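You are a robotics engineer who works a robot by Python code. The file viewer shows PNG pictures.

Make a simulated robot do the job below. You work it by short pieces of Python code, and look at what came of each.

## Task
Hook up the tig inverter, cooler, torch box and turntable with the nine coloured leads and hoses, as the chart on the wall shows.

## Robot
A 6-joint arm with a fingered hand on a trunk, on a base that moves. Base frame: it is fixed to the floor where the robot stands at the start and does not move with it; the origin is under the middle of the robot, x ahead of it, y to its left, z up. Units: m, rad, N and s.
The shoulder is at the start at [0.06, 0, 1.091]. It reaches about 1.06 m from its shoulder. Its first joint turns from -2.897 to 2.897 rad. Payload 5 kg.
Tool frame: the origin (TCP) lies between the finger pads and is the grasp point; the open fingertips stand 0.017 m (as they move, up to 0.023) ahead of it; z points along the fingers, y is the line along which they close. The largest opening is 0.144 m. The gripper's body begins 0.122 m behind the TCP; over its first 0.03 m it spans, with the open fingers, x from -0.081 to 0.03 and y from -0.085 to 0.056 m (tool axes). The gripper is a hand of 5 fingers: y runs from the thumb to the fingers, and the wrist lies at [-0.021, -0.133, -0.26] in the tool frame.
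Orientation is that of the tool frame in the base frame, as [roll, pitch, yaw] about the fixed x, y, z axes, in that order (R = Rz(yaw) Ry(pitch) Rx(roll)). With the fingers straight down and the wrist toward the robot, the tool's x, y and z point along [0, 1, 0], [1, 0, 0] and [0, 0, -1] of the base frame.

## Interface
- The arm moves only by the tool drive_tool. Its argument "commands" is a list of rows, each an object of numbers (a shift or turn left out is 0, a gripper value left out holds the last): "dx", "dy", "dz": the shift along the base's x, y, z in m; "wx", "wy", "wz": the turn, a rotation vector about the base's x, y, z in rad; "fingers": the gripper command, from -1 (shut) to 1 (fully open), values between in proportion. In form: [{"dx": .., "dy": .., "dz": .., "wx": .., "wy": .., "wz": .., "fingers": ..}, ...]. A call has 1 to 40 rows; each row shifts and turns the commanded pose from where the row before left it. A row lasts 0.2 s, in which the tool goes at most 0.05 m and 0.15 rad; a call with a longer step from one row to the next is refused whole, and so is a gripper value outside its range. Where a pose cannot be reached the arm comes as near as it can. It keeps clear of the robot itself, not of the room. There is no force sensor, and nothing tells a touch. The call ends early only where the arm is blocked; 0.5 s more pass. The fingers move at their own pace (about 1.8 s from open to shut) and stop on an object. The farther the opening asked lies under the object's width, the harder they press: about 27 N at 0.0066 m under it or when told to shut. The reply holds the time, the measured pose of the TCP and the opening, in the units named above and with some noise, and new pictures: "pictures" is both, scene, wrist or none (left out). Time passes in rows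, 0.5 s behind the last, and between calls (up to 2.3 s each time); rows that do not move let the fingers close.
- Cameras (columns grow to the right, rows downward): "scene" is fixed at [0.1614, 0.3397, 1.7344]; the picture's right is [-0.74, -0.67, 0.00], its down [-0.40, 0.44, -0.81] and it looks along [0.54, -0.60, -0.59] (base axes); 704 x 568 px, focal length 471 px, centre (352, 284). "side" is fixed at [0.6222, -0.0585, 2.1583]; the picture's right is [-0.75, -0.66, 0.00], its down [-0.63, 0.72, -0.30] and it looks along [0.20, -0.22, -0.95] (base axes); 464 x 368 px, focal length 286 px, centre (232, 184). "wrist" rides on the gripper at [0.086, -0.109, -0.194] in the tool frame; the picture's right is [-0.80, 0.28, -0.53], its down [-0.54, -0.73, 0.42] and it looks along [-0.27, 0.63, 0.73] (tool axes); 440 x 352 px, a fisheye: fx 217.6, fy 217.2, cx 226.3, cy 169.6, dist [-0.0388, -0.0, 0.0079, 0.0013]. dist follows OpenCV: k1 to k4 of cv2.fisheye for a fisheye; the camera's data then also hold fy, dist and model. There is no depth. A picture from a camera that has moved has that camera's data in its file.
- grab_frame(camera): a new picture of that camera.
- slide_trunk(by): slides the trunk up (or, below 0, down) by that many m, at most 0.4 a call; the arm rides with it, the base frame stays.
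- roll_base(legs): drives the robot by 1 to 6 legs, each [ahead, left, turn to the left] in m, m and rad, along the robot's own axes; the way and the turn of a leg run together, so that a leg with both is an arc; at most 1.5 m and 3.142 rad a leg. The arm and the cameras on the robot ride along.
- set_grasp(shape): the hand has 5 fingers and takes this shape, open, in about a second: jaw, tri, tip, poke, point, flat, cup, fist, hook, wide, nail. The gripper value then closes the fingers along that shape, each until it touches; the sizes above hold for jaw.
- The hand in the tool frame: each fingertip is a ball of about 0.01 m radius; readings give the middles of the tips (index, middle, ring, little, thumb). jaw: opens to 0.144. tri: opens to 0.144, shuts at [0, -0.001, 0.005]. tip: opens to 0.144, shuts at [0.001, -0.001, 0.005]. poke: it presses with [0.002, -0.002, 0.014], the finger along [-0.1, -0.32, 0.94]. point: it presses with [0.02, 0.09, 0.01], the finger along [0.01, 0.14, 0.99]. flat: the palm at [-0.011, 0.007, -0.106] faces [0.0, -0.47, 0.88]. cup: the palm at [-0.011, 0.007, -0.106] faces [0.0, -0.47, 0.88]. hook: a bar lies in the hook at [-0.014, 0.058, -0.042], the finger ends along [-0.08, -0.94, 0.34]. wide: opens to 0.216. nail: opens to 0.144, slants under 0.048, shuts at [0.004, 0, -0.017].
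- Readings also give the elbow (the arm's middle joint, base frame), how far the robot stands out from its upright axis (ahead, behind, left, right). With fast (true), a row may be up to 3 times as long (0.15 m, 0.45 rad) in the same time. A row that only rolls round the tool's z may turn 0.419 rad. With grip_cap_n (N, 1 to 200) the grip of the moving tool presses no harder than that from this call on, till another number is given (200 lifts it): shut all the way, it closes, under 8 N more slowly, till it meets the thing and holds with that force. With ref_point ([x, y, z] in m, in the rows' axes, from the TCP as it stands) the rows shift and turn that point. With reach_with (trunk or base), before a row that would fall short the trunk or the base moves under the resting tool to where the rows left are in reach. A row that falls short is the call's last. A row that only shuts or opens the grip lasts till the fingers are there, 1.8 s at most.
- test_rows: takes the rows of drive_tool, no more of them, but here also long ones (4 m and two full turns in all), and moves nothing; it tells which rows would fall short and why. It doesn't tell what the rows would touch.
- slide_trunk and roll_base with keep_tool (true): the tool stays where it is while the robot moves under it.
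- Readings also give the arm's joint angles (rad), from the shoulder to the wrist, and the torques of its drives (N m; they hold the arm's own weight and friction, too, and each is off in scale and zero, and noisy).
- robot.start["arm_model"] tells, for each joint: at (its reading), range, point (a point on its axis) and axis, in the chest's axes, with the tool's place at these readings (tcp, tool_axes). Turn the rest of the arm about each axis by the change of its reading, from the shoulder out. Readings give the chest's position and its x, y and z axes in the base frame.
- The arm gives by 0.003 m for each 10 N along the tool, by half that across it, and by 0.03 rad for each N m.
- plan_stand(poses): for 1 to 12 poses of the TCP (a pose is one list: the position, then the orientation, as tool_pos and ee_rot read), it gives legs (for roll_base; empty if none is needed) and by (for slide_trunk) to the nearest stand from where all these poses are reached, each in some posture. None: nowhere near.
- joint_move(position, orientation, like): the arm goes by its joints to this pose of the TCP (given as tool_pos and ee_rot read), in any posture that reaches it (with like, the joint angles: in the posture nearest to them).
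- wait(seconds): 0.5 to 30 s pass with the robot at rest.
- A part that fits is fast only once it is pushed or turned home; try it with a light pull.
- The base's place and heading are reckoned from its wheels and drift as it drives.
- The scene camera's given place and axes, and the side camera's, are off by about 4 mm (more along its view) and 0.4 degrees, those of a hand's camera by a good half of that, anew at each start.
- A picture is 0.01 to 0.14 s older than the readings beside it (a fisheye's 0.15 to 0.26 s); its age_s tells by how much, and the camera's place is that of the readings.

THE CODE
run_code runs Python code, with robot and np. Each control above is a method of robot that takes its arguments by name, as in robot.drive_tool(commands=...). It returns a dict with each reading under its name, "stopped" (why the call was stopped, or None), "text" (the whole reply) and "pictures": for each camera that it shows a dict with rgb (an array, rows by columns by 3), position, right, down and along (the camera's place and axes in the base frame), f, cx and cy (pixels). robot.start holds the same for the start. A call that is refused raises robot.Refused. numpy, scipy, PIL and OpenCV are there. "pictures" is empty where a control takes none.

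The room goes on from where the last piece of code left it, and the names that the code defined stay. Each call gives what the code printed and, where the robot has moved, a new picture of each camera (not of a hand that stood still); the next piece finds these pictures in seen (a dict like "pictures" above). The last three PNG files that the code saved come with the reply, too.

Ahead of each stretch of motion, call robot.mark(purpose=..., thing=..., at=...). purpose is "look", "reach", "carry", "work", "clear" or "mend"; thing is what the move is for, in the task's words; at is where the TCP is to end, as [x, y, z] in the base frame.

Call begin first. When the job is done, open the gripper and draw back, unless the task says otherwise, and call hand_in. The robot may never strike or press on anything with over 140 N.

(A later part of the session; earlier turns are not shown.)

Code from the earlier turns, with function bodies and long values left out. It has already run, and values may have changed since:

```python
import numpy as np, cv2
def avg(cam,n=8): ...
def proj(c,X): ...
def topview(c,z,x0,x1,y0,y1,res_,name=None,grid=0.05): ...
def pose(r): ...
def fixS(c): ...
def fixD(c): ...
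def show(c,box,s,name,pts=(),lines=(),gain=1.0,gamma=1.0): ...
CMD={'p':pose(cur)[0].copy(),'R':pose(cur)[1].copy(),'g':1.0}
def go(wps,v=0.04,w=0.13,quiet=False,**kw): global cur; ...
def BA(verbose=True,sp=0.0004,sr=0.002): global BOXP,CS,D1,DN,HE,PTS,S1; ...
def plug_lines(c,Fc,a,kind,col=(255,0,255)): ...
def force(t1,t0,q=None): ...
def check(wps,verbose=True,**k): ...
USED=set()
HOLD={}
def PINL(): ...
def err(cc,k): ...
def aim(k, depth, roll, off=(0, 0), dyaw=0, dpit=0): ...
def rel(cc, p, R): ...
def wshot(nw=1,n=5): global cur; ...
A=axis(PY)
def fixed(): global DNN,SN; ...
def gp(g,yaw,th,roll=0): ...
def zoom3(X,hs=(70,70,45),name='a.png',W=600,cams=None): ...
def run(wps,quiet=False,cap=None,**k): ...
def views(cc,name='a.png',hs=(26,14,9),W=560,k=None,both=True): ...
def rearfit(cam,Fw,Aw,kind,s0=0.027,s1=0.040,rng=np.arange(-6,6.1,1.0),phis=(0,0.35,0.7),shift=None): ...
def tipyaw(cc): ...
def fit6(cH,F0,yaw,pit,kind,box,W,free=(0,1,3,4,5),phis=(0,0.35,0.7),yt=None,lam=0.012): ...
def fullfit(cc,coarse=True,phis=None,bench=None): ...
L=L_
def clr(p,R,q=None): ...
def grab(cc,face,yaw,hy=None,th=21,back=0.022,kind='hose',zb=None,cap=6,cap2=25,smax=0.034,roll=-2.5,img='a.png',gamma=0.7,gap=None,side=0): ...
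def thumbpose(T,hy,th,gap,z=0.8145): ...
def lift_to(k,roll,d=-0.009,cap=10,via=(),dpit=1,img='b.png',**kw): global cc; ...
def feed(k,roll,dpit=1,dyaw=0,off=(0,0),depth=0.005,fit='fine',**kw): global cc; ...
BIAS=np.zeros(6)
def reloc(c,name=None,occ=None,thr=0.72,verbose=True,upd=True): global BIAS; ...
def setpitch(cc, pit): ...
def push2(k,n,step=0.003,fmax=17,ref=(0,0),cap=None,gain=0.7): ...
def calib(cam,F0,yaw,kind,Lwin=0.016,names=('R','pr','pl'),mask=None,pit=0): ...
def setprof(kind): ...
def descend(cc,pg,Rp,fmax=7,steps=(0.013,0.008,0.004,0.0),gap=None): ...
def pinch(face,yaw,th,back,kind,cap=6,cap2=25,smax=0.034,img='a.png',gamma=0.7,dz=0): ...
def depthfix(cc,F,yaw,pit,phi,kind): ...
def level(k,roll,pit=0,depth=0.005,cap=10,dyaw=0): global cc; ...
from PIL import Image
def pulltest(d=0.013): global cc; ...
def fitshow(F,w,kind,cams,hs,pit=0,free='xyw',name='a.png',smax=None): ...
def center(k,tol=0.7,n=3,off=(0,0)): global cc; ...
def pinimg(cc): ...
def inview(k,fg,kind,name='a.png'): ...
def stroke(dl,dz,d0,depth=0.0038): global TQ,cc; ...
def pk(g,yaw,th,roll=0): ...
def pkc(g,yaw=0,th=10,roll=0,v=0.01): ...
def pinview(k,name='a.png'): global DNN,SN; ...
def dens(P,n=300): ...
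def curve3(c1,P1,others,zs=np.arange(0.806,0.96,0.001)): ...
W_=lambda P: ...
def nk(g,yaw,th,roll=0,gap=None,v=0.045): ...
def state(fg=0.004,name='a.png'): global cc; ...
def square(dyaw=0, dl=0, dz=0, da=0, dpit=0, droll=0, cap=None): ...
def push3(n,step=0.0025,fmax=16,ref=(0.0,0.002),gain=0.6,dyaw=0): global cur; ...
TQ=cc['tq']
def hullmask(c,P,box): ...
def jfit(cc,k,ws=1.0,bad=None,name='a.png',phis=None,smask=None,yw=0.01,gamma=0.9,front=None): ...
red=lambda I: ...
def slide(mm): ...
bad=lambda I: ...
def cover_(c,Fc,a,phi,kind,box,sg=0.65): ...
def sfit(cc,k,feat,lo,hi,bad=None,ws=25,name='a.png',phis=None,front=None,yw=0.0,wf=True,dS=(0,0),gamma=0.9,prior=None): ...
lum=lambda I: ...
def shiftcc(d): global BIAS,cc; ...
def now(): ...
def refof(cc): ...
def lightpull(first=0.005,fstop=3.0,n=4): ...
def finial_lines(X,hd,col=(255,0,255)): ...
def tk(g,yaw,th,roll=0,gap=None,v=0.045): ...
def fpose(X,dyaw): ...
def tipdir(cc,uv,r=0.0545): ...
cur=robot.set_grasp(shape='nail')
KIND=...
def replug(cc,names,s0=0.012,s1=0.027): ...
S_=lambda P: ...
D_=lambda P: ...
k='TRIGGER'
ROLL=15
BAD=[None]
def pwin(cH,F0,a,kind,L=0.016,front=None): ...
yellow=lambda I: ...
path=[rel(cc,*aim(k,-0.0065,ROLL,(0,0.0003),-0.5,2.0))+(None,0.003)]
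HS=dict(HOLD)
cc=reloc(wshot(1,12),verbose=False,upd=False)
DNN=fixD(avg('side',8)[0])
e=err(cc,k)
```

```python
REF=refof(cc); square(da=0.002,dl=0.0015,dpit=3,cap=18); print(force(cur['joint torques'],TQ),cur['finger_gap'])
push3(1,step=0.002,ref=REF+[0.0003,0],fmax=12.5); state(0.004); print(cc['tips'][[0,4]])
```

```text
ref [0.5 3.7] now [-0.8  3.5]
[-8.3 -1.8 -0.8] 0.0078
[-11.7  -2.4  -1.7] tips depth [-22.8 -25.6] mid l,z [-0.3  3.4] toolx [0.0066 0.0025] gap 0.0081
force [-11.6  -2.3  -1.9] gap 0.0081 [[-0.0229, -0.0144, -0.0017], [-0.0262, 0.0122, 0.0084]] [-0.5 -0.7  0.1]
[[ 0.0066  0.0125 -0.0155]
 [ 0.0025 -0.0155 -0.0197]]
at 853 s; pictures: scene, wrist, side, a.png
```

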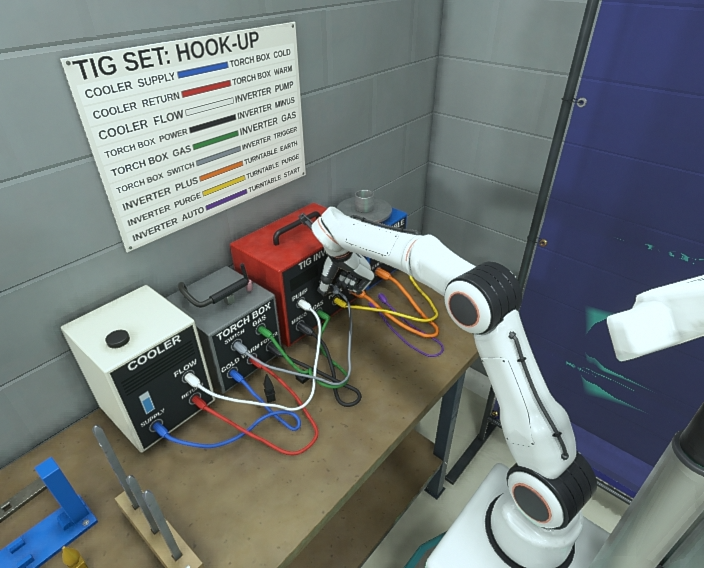

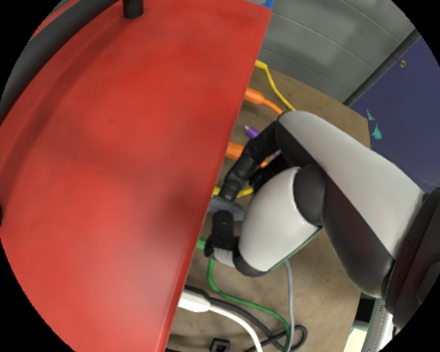

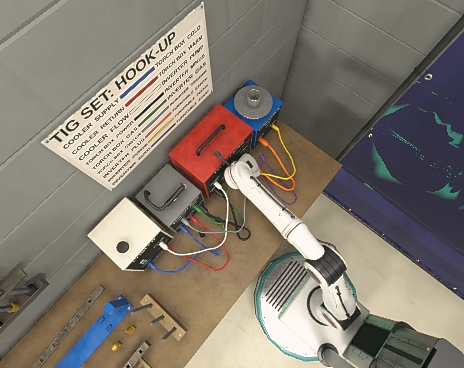

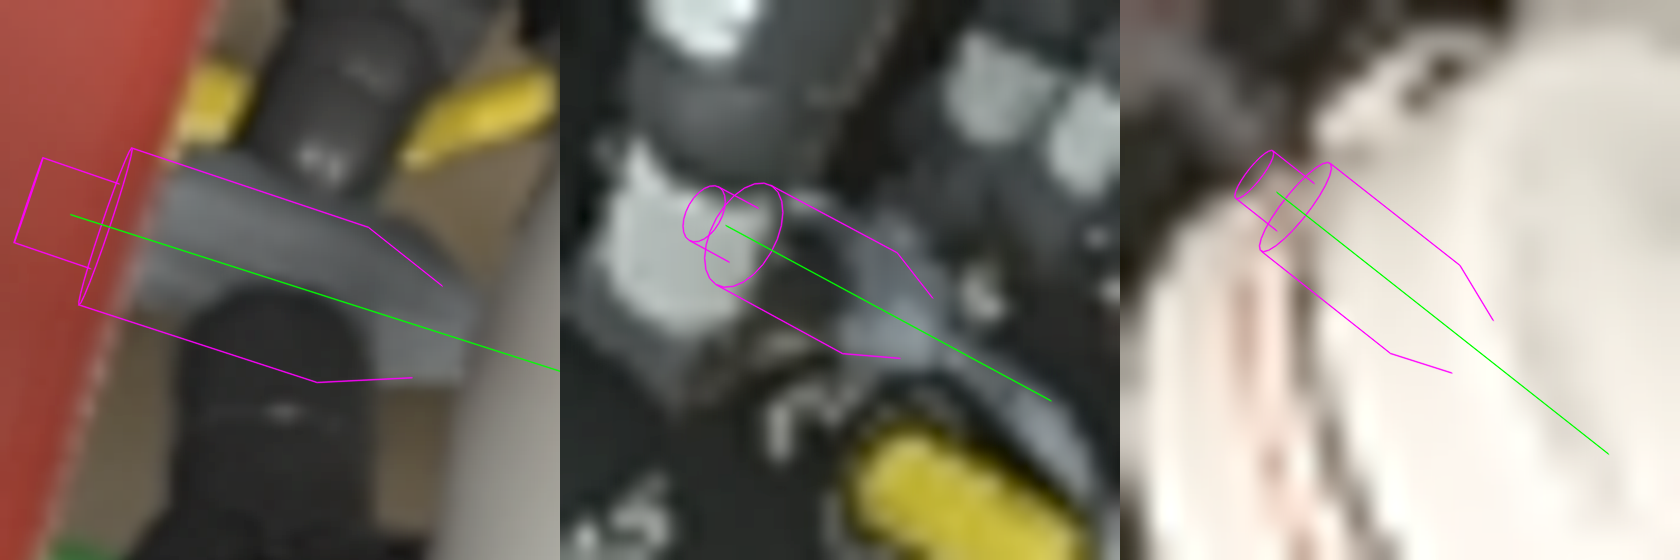

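```python
cc=reloc(wshot(0,14),verbose=False,upd=False); replug(cc,['IGAS','PLUS','EARTH','PUMP'],0.02,0.03)
ims=[]
for kk in ('PUMP','IGAS','PLUS','EARTH'):
    u=proj(cc,PTS[kk]-A*0.03); h=24; ims.append(show(cc,(u[0]-h,u[1]-h,u[0]+h,u[1]+h),9,None,lines=plug_lines(cc,PTS[kk],A,KIND.get(kk,'signal'))+[([PTS[kk],PTS[kk]-A*0.06],(0,255,0))],gamma=0.8)[:420,:420])
Image.fromarray(np.hstack(ims)).save('b.png')
SN=fixS(avg('scene',20)[0]); ims=[]
for ov in (0,1):
  r=[]
  for cam,h in ((cc,28),(SN,15)):
    u=proj(cam,PTS[k]-A*0.028); r.append(show(cam,(u[0]-h,u[1]-h,u[0]+h,u[1]+h),600/(2*h)+0.1,None,lines=(plug_lines(cam,PTS[k]-A*0.0067,A,'signal')+[([PTS[k],PTS[k]-A*0.07],(0,255,0))]) if ov else [],gamma=0.8,gain=1.5)[:600,:600])
  ims.append(np.hstack(r))
Image.fromarray(np.vstack(ims)).save('a.png')
```

```text
IGAS 0.7 (6.6) | PLUS -0.2 (10.5) | EARTH 0.9 (11.8) | PUMP -1.8 (14.8) |
at 853 s; pictures: b.png, a.png
```

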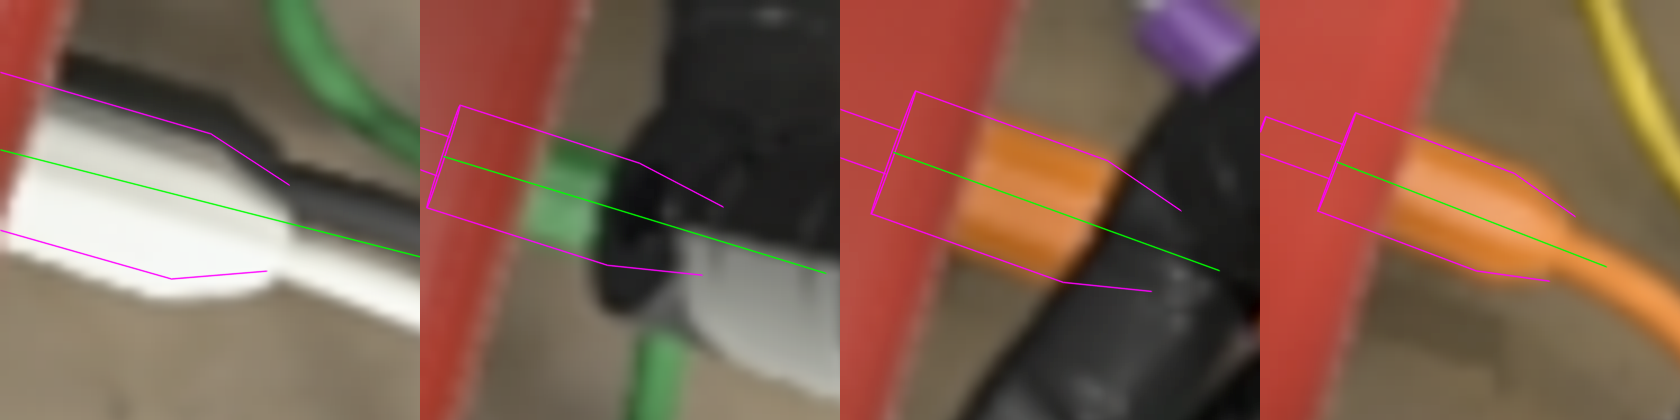

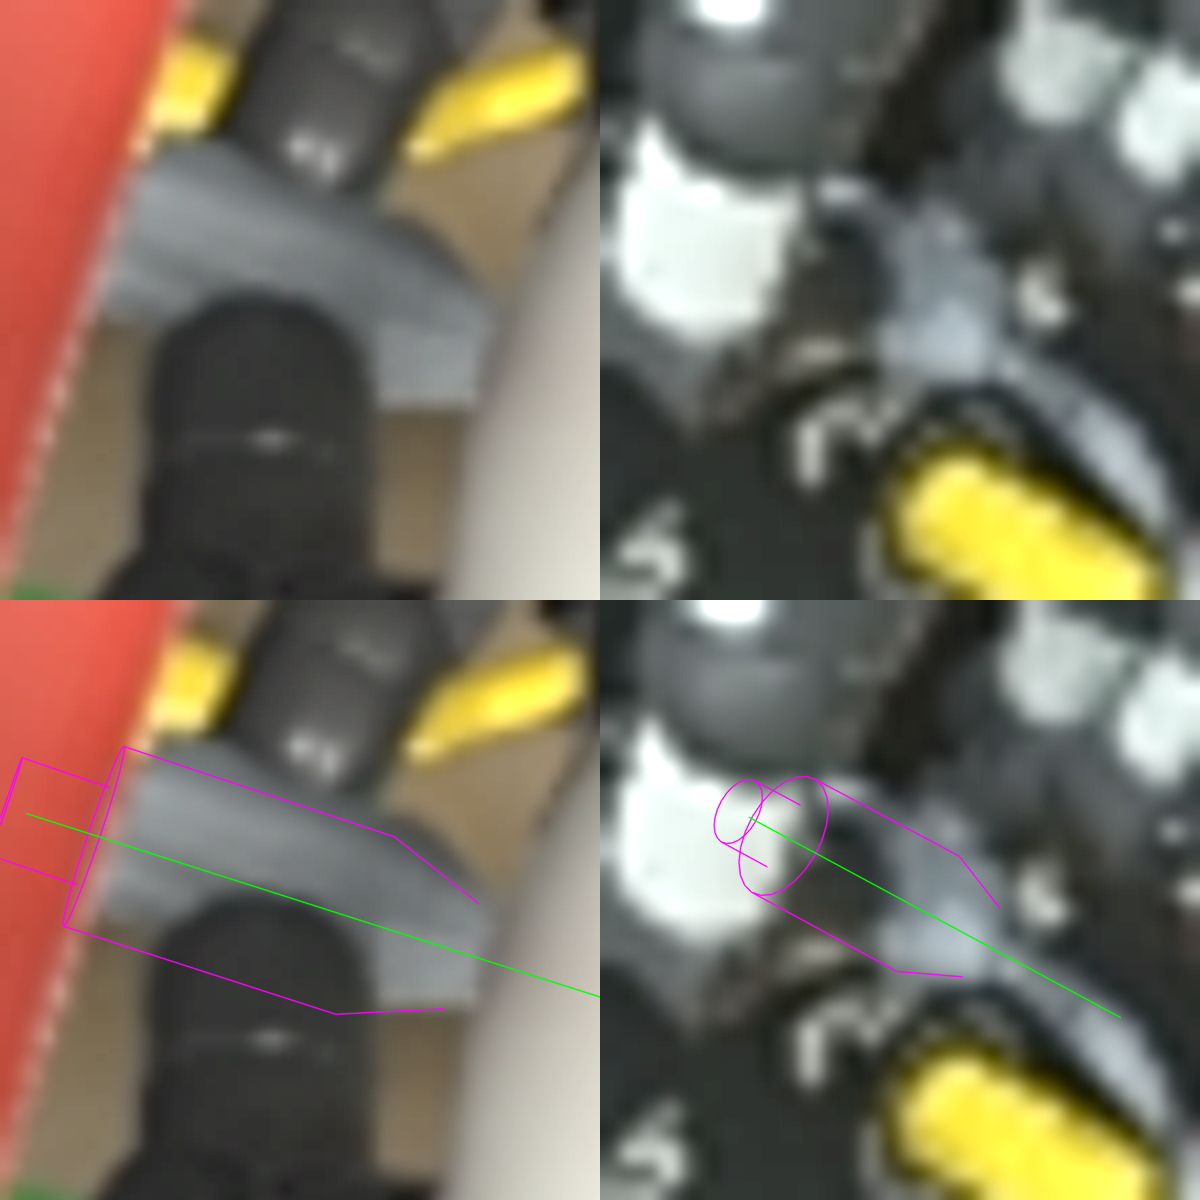

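```python
def step(**kw):
    square(**kw); f=force(cur['joint torques'],TQ); p,R=pose(cur); T=p+BIAS[:3]/0.85+np.array(cur['fingertips'])[[0,4]]@R.T-PTS[k]
    print(f,'tips depth',(T@A*1e3).round(1),'mid l,z',np.round([T.mean(0)@L*1e3,T.mean(0)[2]*1e3],1),'toolx',np.array(cur['fingertips'])[[0,4],0],'gap',cur['finger_gap']); return f
def zoomin(fg,name='a.png',gain=1.5):
    global cc,SN
    cc=reloc(wshot(1,12),verbose=False,upd=False); SN=fixS(avg('scene',14)[0]); ims=[]; print('force',force(cc['tq'],TQ),'gap',cc['gap'])
    for ov in (0,1):
        r=[]
        for cam,h in ((cc,28),(SN,15)):
            u=proj(cam,PTS[k]-A*0.025); r.append(show(cam,(u[0]-h,u[1]-h,u[0]+h,u[1]+h),600/(2*h)+0.1,None,lines=(plug_lines(cam,PTS[k]-A*fg,A,'signal')+[([PTS[k],PTS[k]-A*0.07],(0,255,0))]) if ov else [],gamma=0.8,gain=gain)[:600,:600])
        ims.append(np.hstack(r))
    Image.fromarray(np.vstack(ims)).save(name)
step(da=-0.0035,dl=0.0022,dpit=1); zoomin(0.009)
```

```text
[-2.  -0.9 -2.6] tips depth [-24.2 -24.5] mid l,z [3.6 3.4] toolx [0.0066 0.0051] gap 0.0073
force [-1.1 -0.5 -3.2] gap 0.0073
at 855 s; pictures: scene, wrist, side, a.png
```

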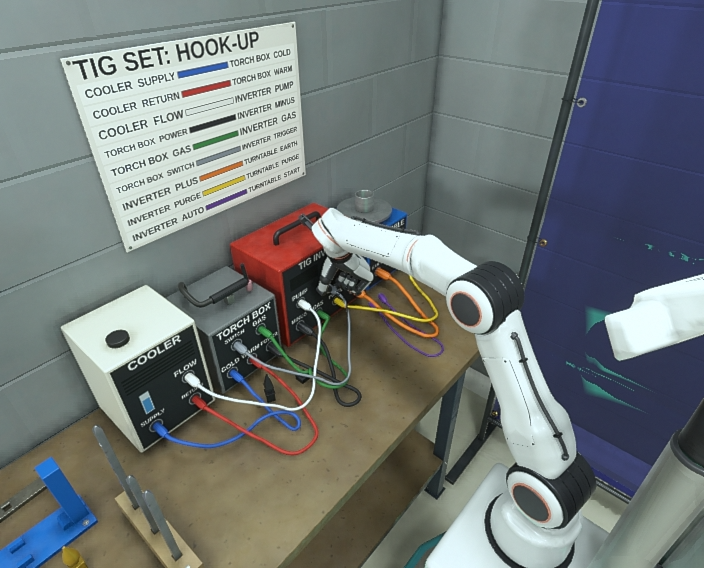

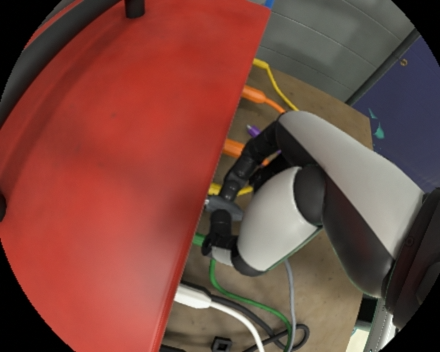

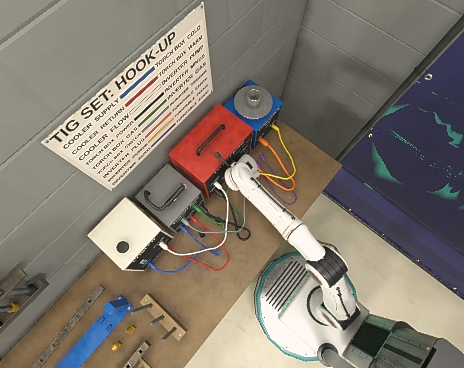

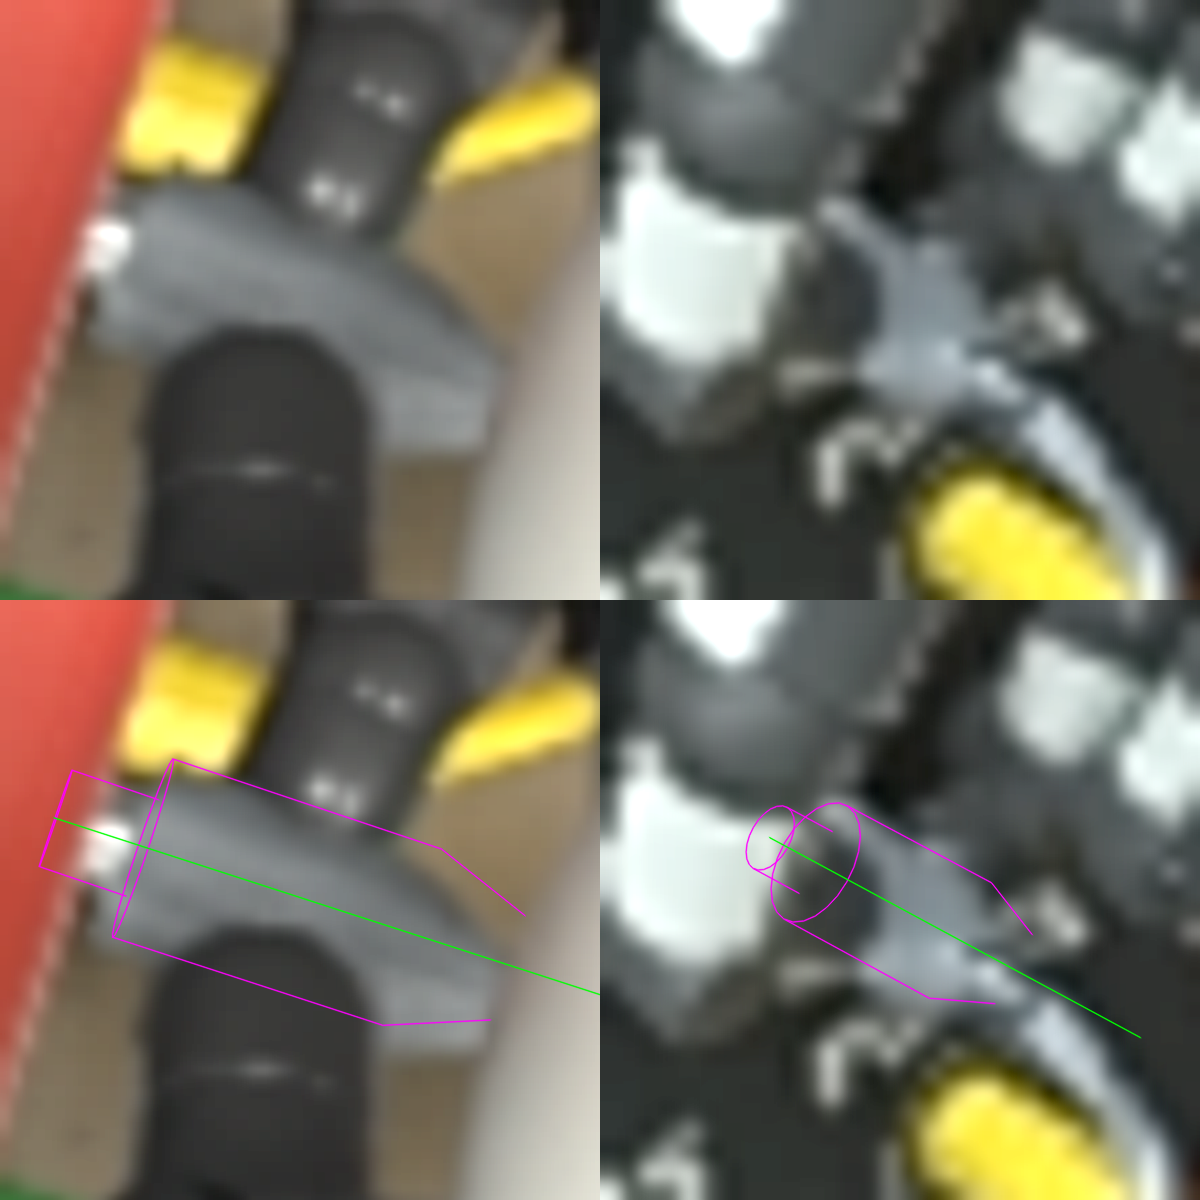

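```python
step(da=0.003,dl=-0.0012,dz=0.001); step(da=0.0025,dl=-0.0003,dz=0.0003); zoomin(0.004)
```

```text
[-2.6  1.1 -4.7] tips depth [-22.  -23.7] mid l,z [2.6 3.6] toolx [0.0066 0.0037] gap 0.0067
[-8.   1.7 -2.9] tips depth [-22.2 -20.4] mid l,z [3.1 2.8] toolx [0.0035 0.0038] gap 0.0067
force [-7.7  1.5 -2.9] gap 0.0067
at 857 s; pictures: scene, wrist, side, a.png
```

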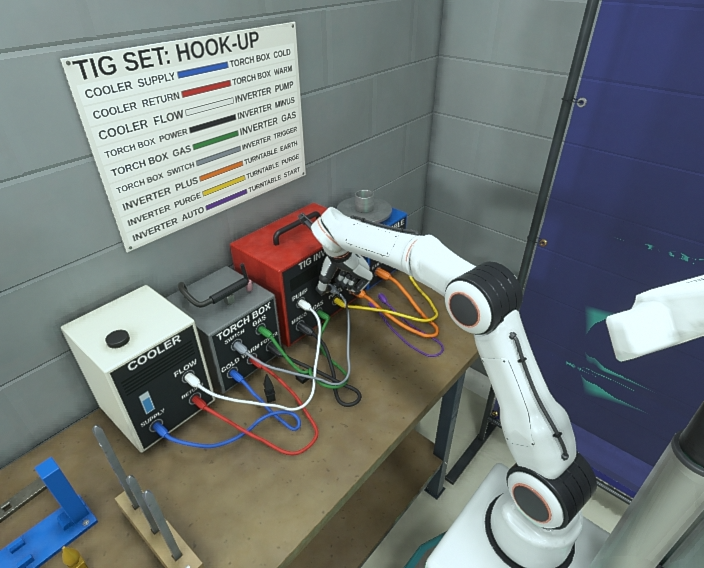

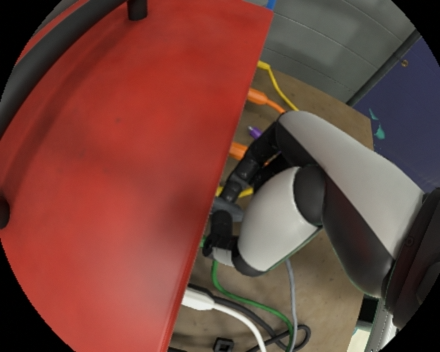

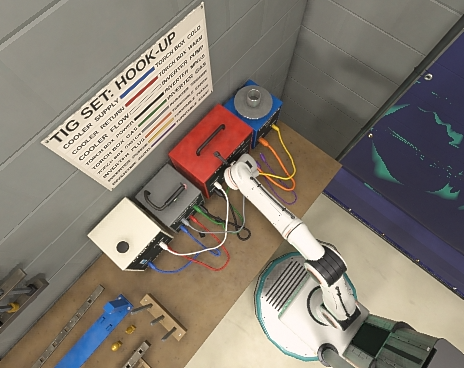

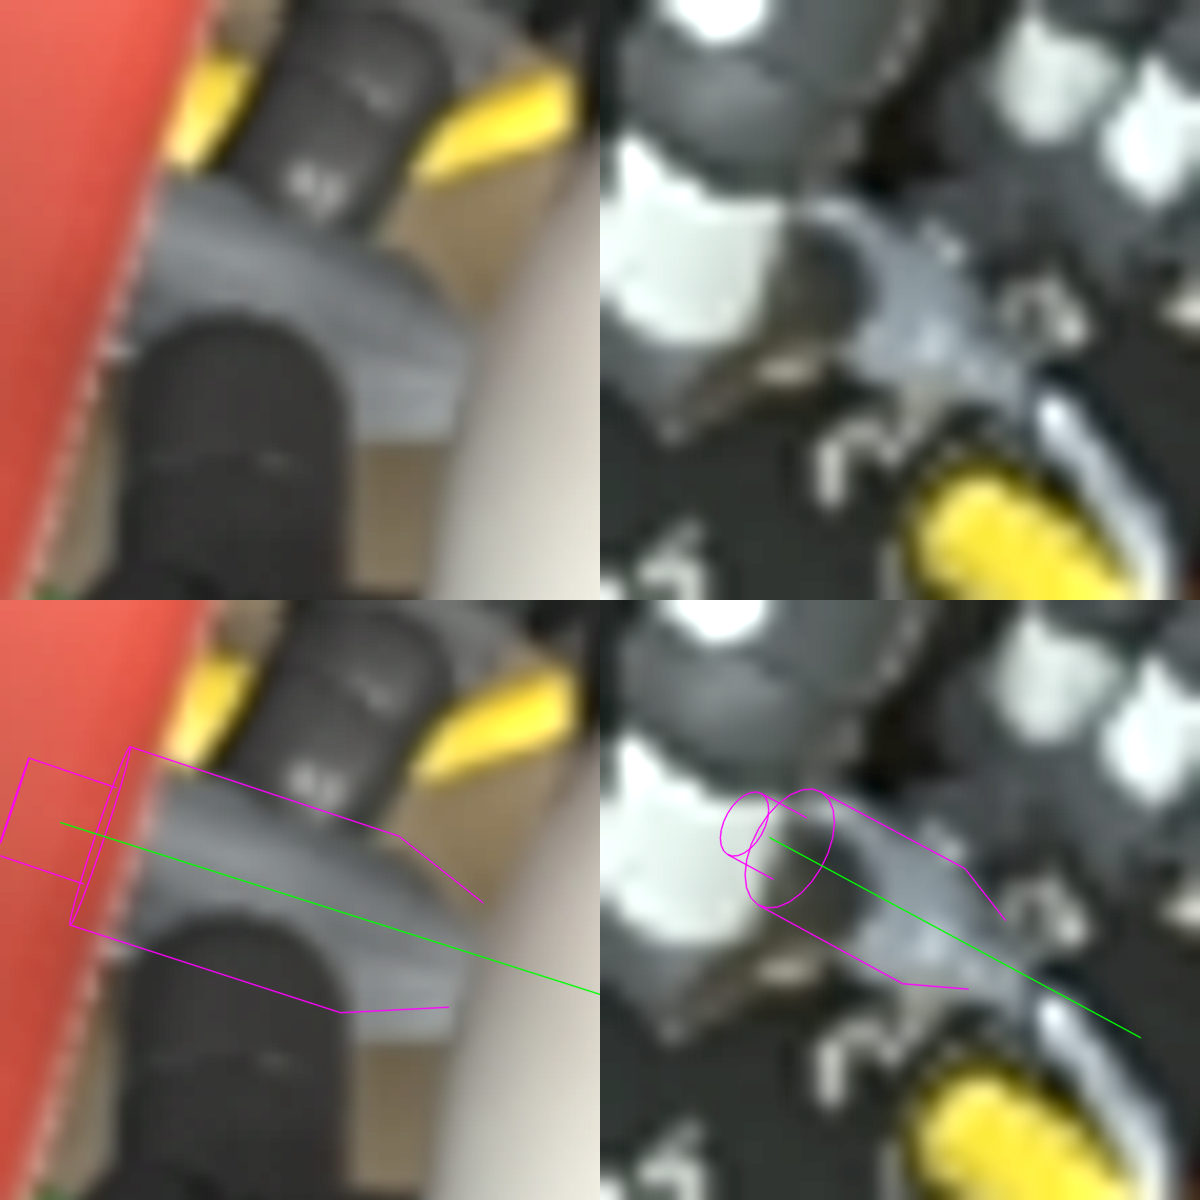

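```python
step(da=0.0012,dl=-0.002,dz=0.0003); f=step(da=0.002,dl=-0.0003)
if f[0]>-11: step(da=0.002)
zoomin(0.0)
```

```text
[-9.7  4.2 -3.3] tips depth [-22.  -20.1] mid l,z [3.3 3.2] toolx [0.0035 0.0038] gap 0.0066
[-10.5   3.2  -3.8] tips depth [-19.5 -19.9] mid l,z [1.7 3.6] toolx [0.0044 0.0027] gap 0.0065
[-11.    1.4  -3.6] tips depth [-17.4 -17.7] mid l,z [-0.   2.6] toolx [0.0044 0.0027] gap 0.0064
force [-10.4   1.2  -3.6] gap 0.0064
at 860 s; pictures: scene, wrist, side, a.png
```

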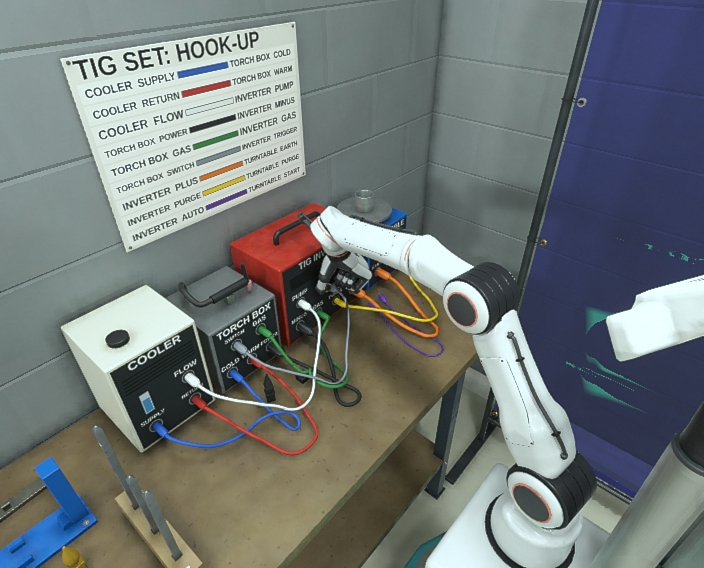

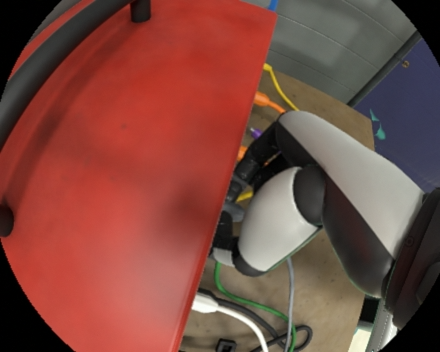

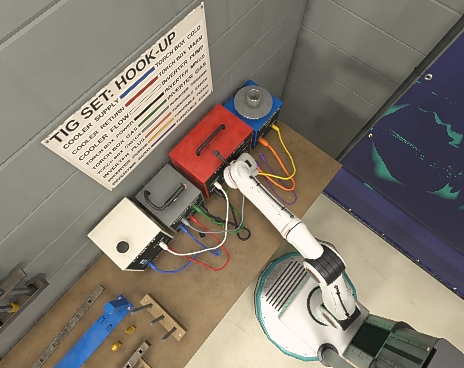

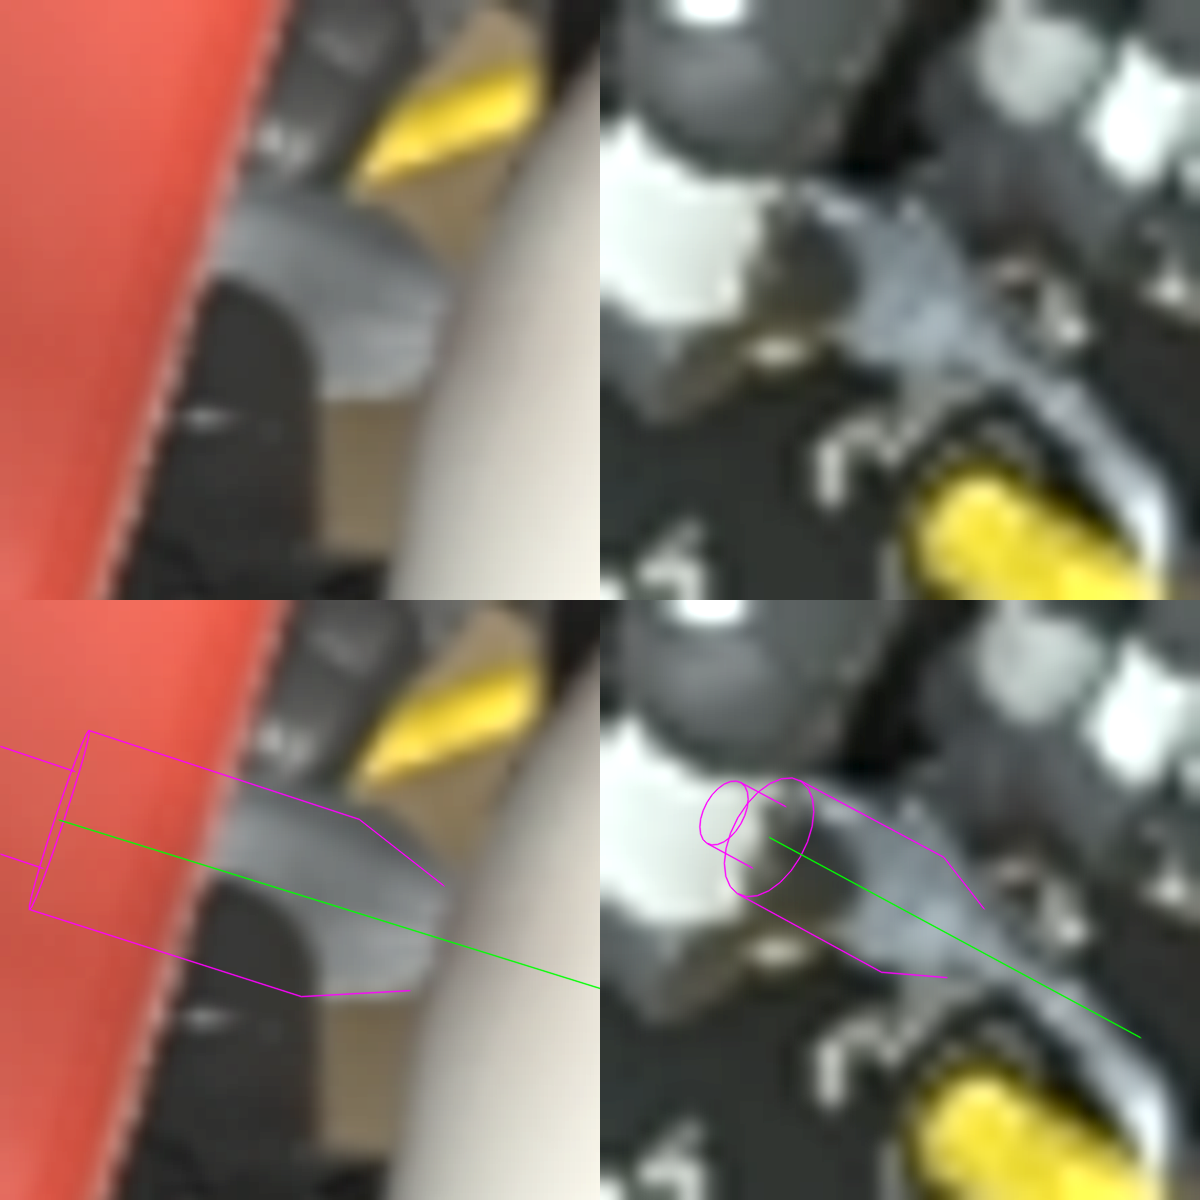

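```python
f=step(da=0.0018,dl=0.0005)
if f[0]>-12.5: f=step(da=0.0015)
lightpull(first=0.0065); zoomin(0.0)
```

```text
[-10.4   1.   -3.2] tips depth [-16.4 -16.7] mid l,z [1.3 4. ] toolx [0.0044 0.0027] gap 0.0064
[-10.4   1.1  -4.3] tips depth [-14.2 -14.5] mid l,z [1.9 2.2] toolx [0.0044 0.0027] gap 0.0064
[ 2.2  1.6 -5. ] [-15.9 -14.8]
[ 4.   2.2 -3.4] [-17.5 -14.6]
force [ 4.9  2.  -3.7] gap 0.0062 [[-0.017, -0.012, -0.0018], [-0.0145, 0.0155, 0.0096]] [ 2.8  1.4 -1.8]
force [ 5.8  2.2 -3.9] gap 0.0062
at 863 s; pictures: scene, wrist, side, a.png
```

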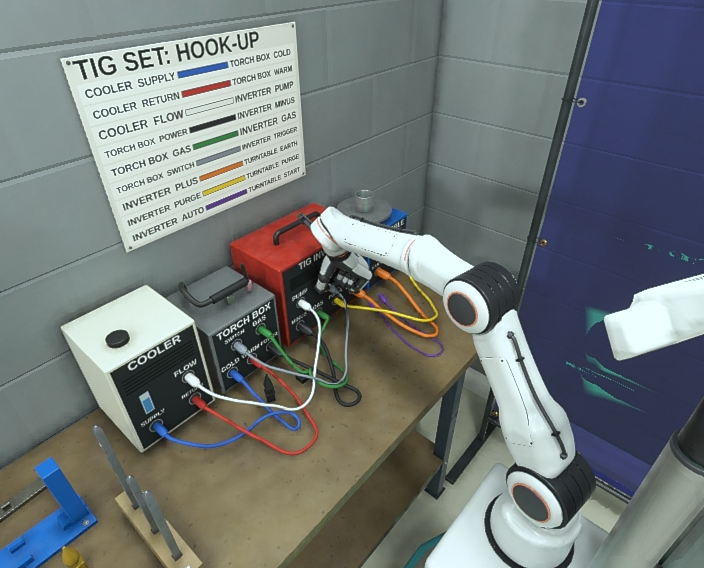

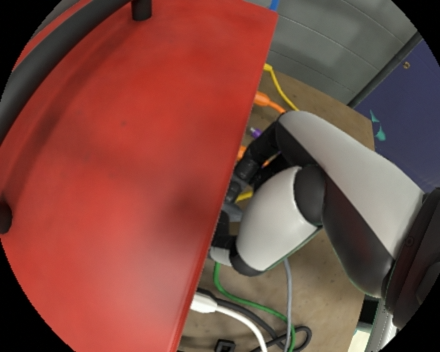

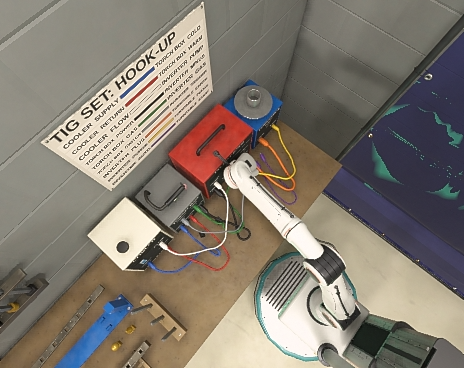

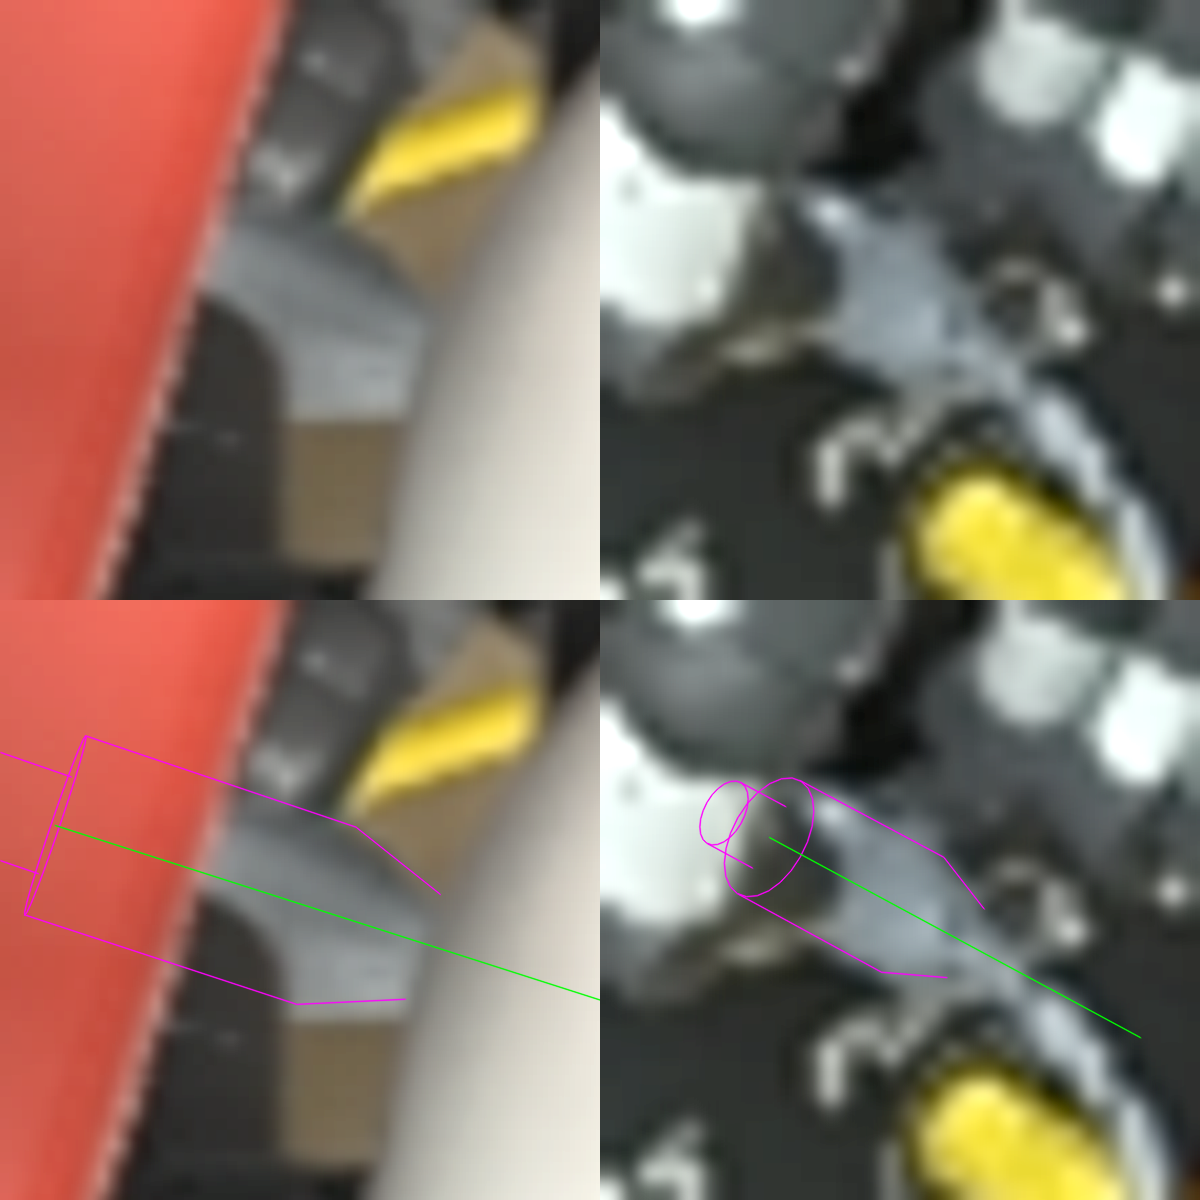

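```python
pt=CMD['p']-CMD['R'][:,2]*0.035-A*0.02
robot.mark(purpose='clear',thing='grey plug in TRIGGER',at=pt.tolist())
go([(CMD['p']+A*0.002,None,0.03)],quiet=True); go([(CMD['p']-CMD['R'][:,2]*0.015-A*0.004,None,None,0.016),(pt,None,None,0.02)],quiet=True); USED.add('TRIGGER')
zoomin(0.0); fixed(); topview(DNN,0.8065,0.5,0.98,-0.8,-0.1,0.0005,'b.png');
```

```text
force [-5.1  2.1  3.3] gap 0.0314
at 866 s; pictures: scene, wrist, side, a.png, b.png
```

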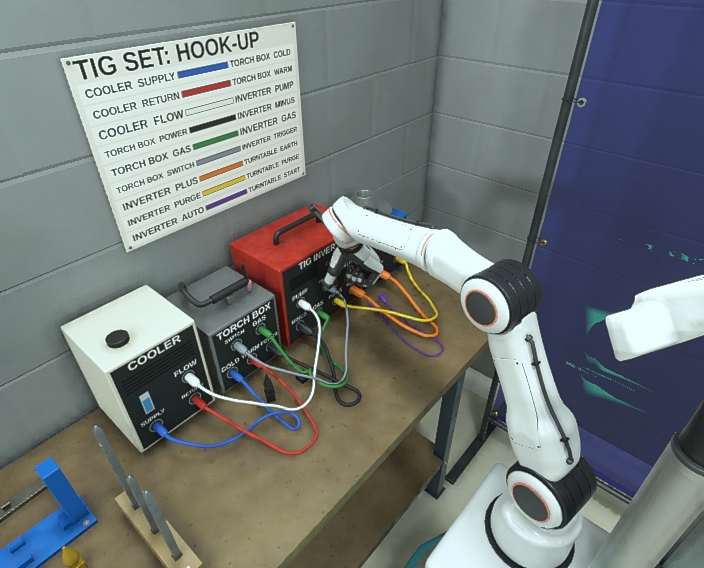

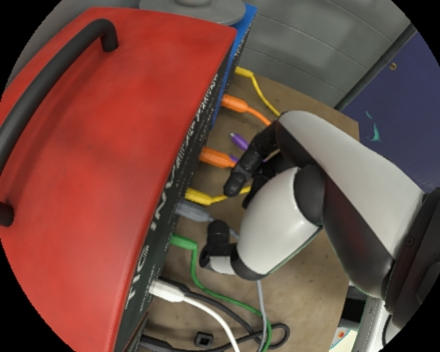

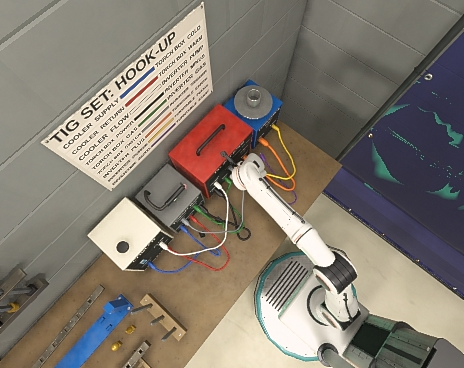

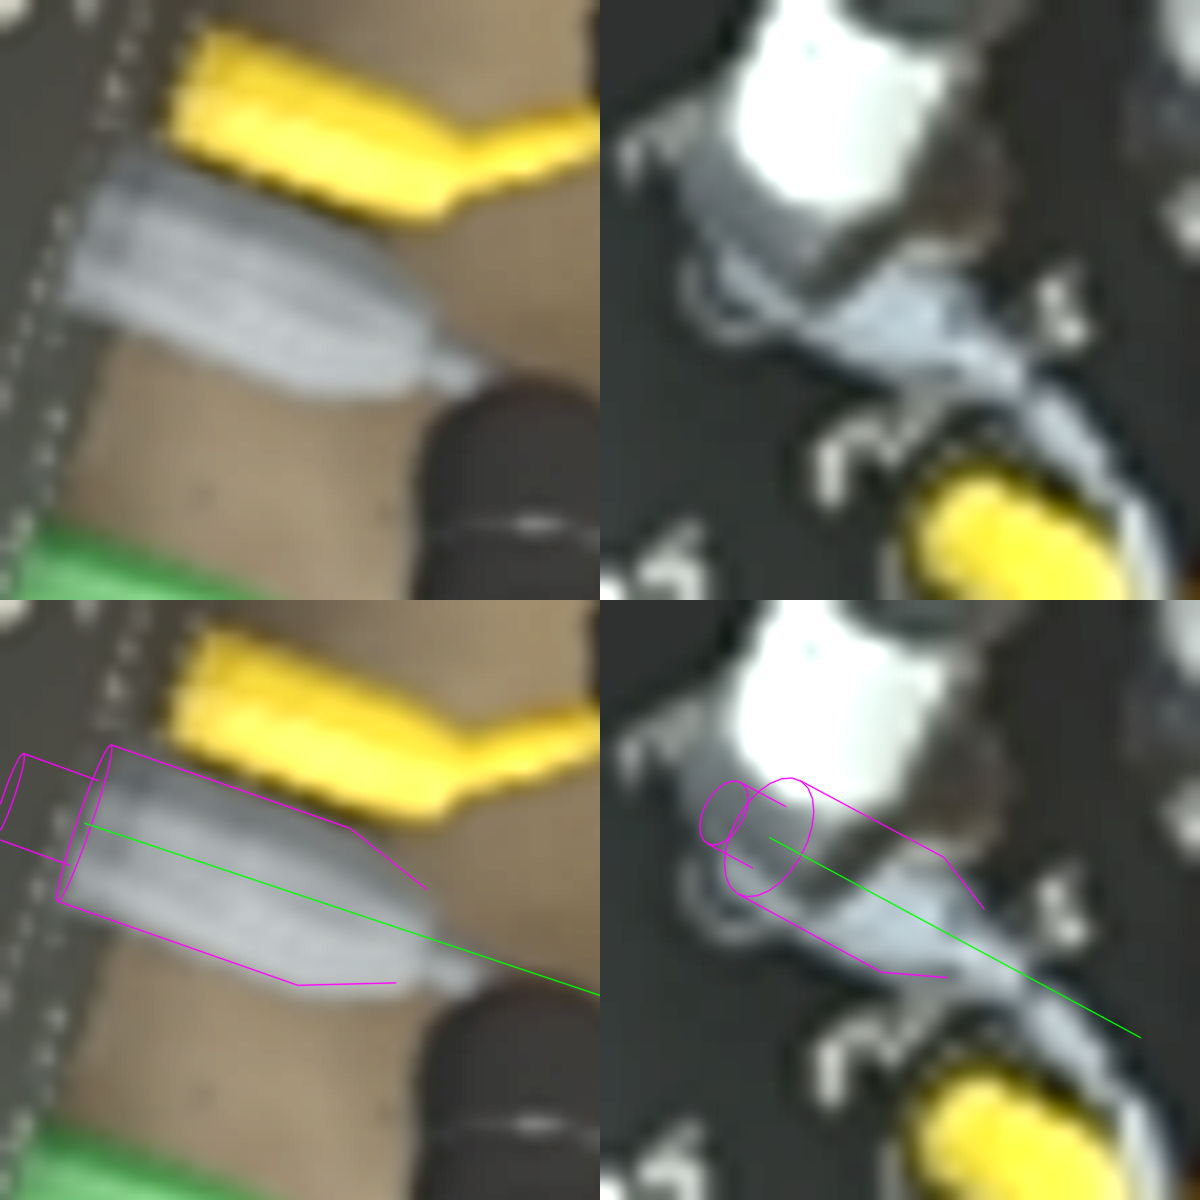

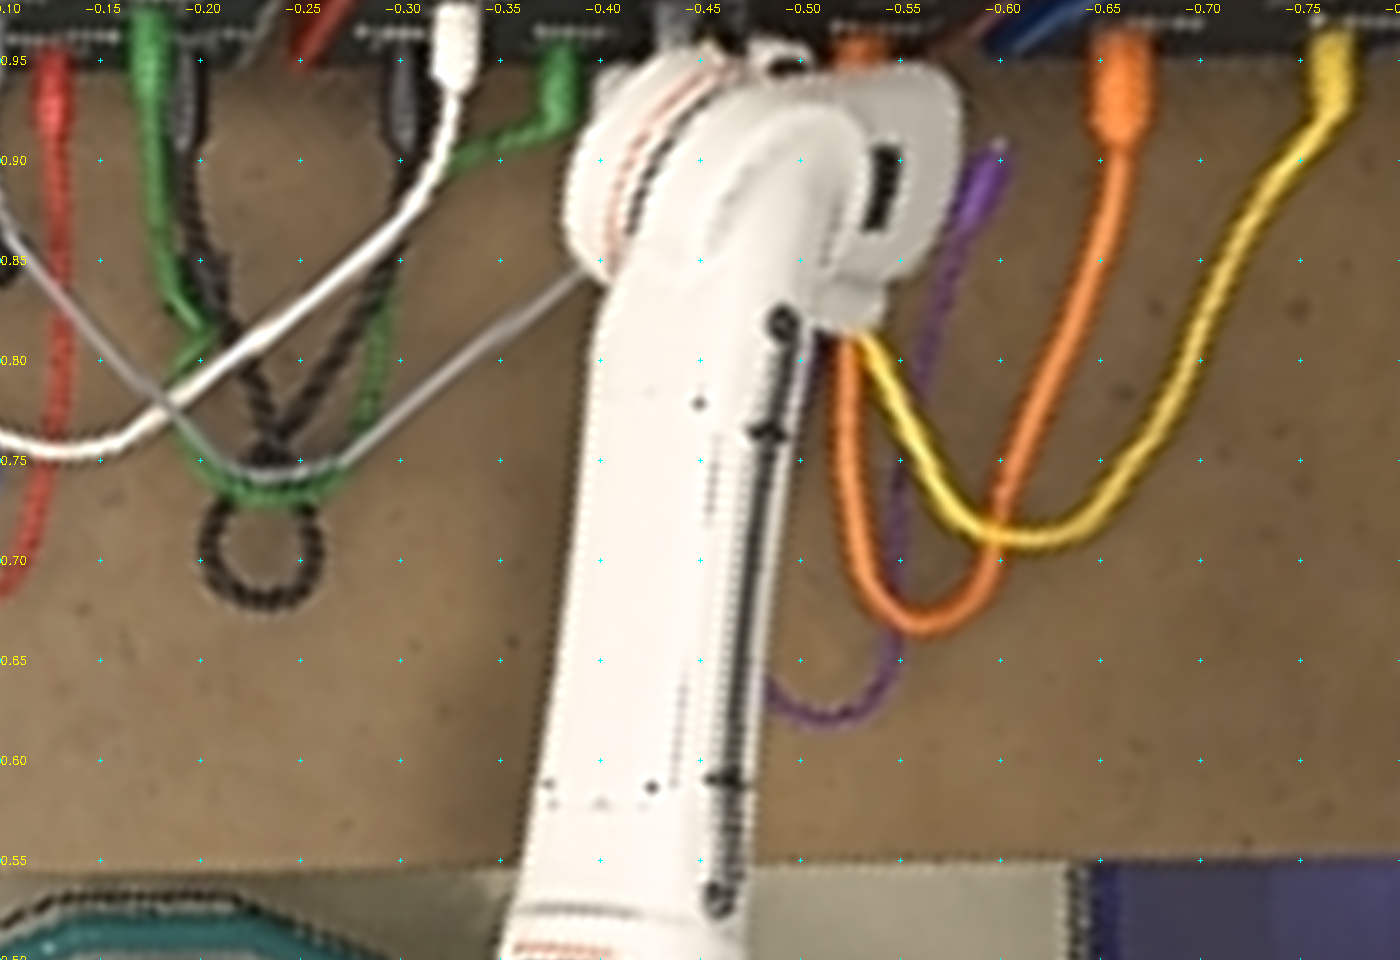

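```python
g=[0.652,-0.507,0.819]
robot.mark(purpose='reach',thing='purple lead, its loop',at=gp(g,-35,0,0)[0].tolist())
path=[nk([0.85,-0.44,0.99],-8,15,10,0.02,0.035),nk([0.71,-0.495,0.92],-28,4,2,0.003),nk([0.655,-0.506,0.86],-35,0,0,v=0.04),nk(g,-35,0,0,v=0.018)]
run(path,up=1,down=1.5,sm=0.02)
c=wshot(); cc=reloc(c); T=cc['tp']+c['tips'][[0,4]]@cc['tR'].T; print(T.round(4),c['gap'])
fixed(); zoom3([0.65,-0.507,0.81],hs=(70,40,28))
```

```text
rows 11 ikerr 0.0000 jump 0.08 marg 0.69 qend [ 0.3   0.33  1.88 -1.07  1.47  1.77] clear {}
t868.8 tcp [ 0.6546 -0.503   0.8018] err mm [5.1 2.3 0. ] rot [ 0.2 -0.2 -0.1] gap 0.0029 q [ 0.3   0.34  1.86 -1.07  1.48  1.77]
reloc [0.4 0.4 0.5 0.  0.  0. ] 
[[ 0.6515 -0.5148  0.8183]
 [ 0.6641 -0.4924  0.8214]] 0.0029
at 869 s; pictures: scene, wrist, side, a.png
```

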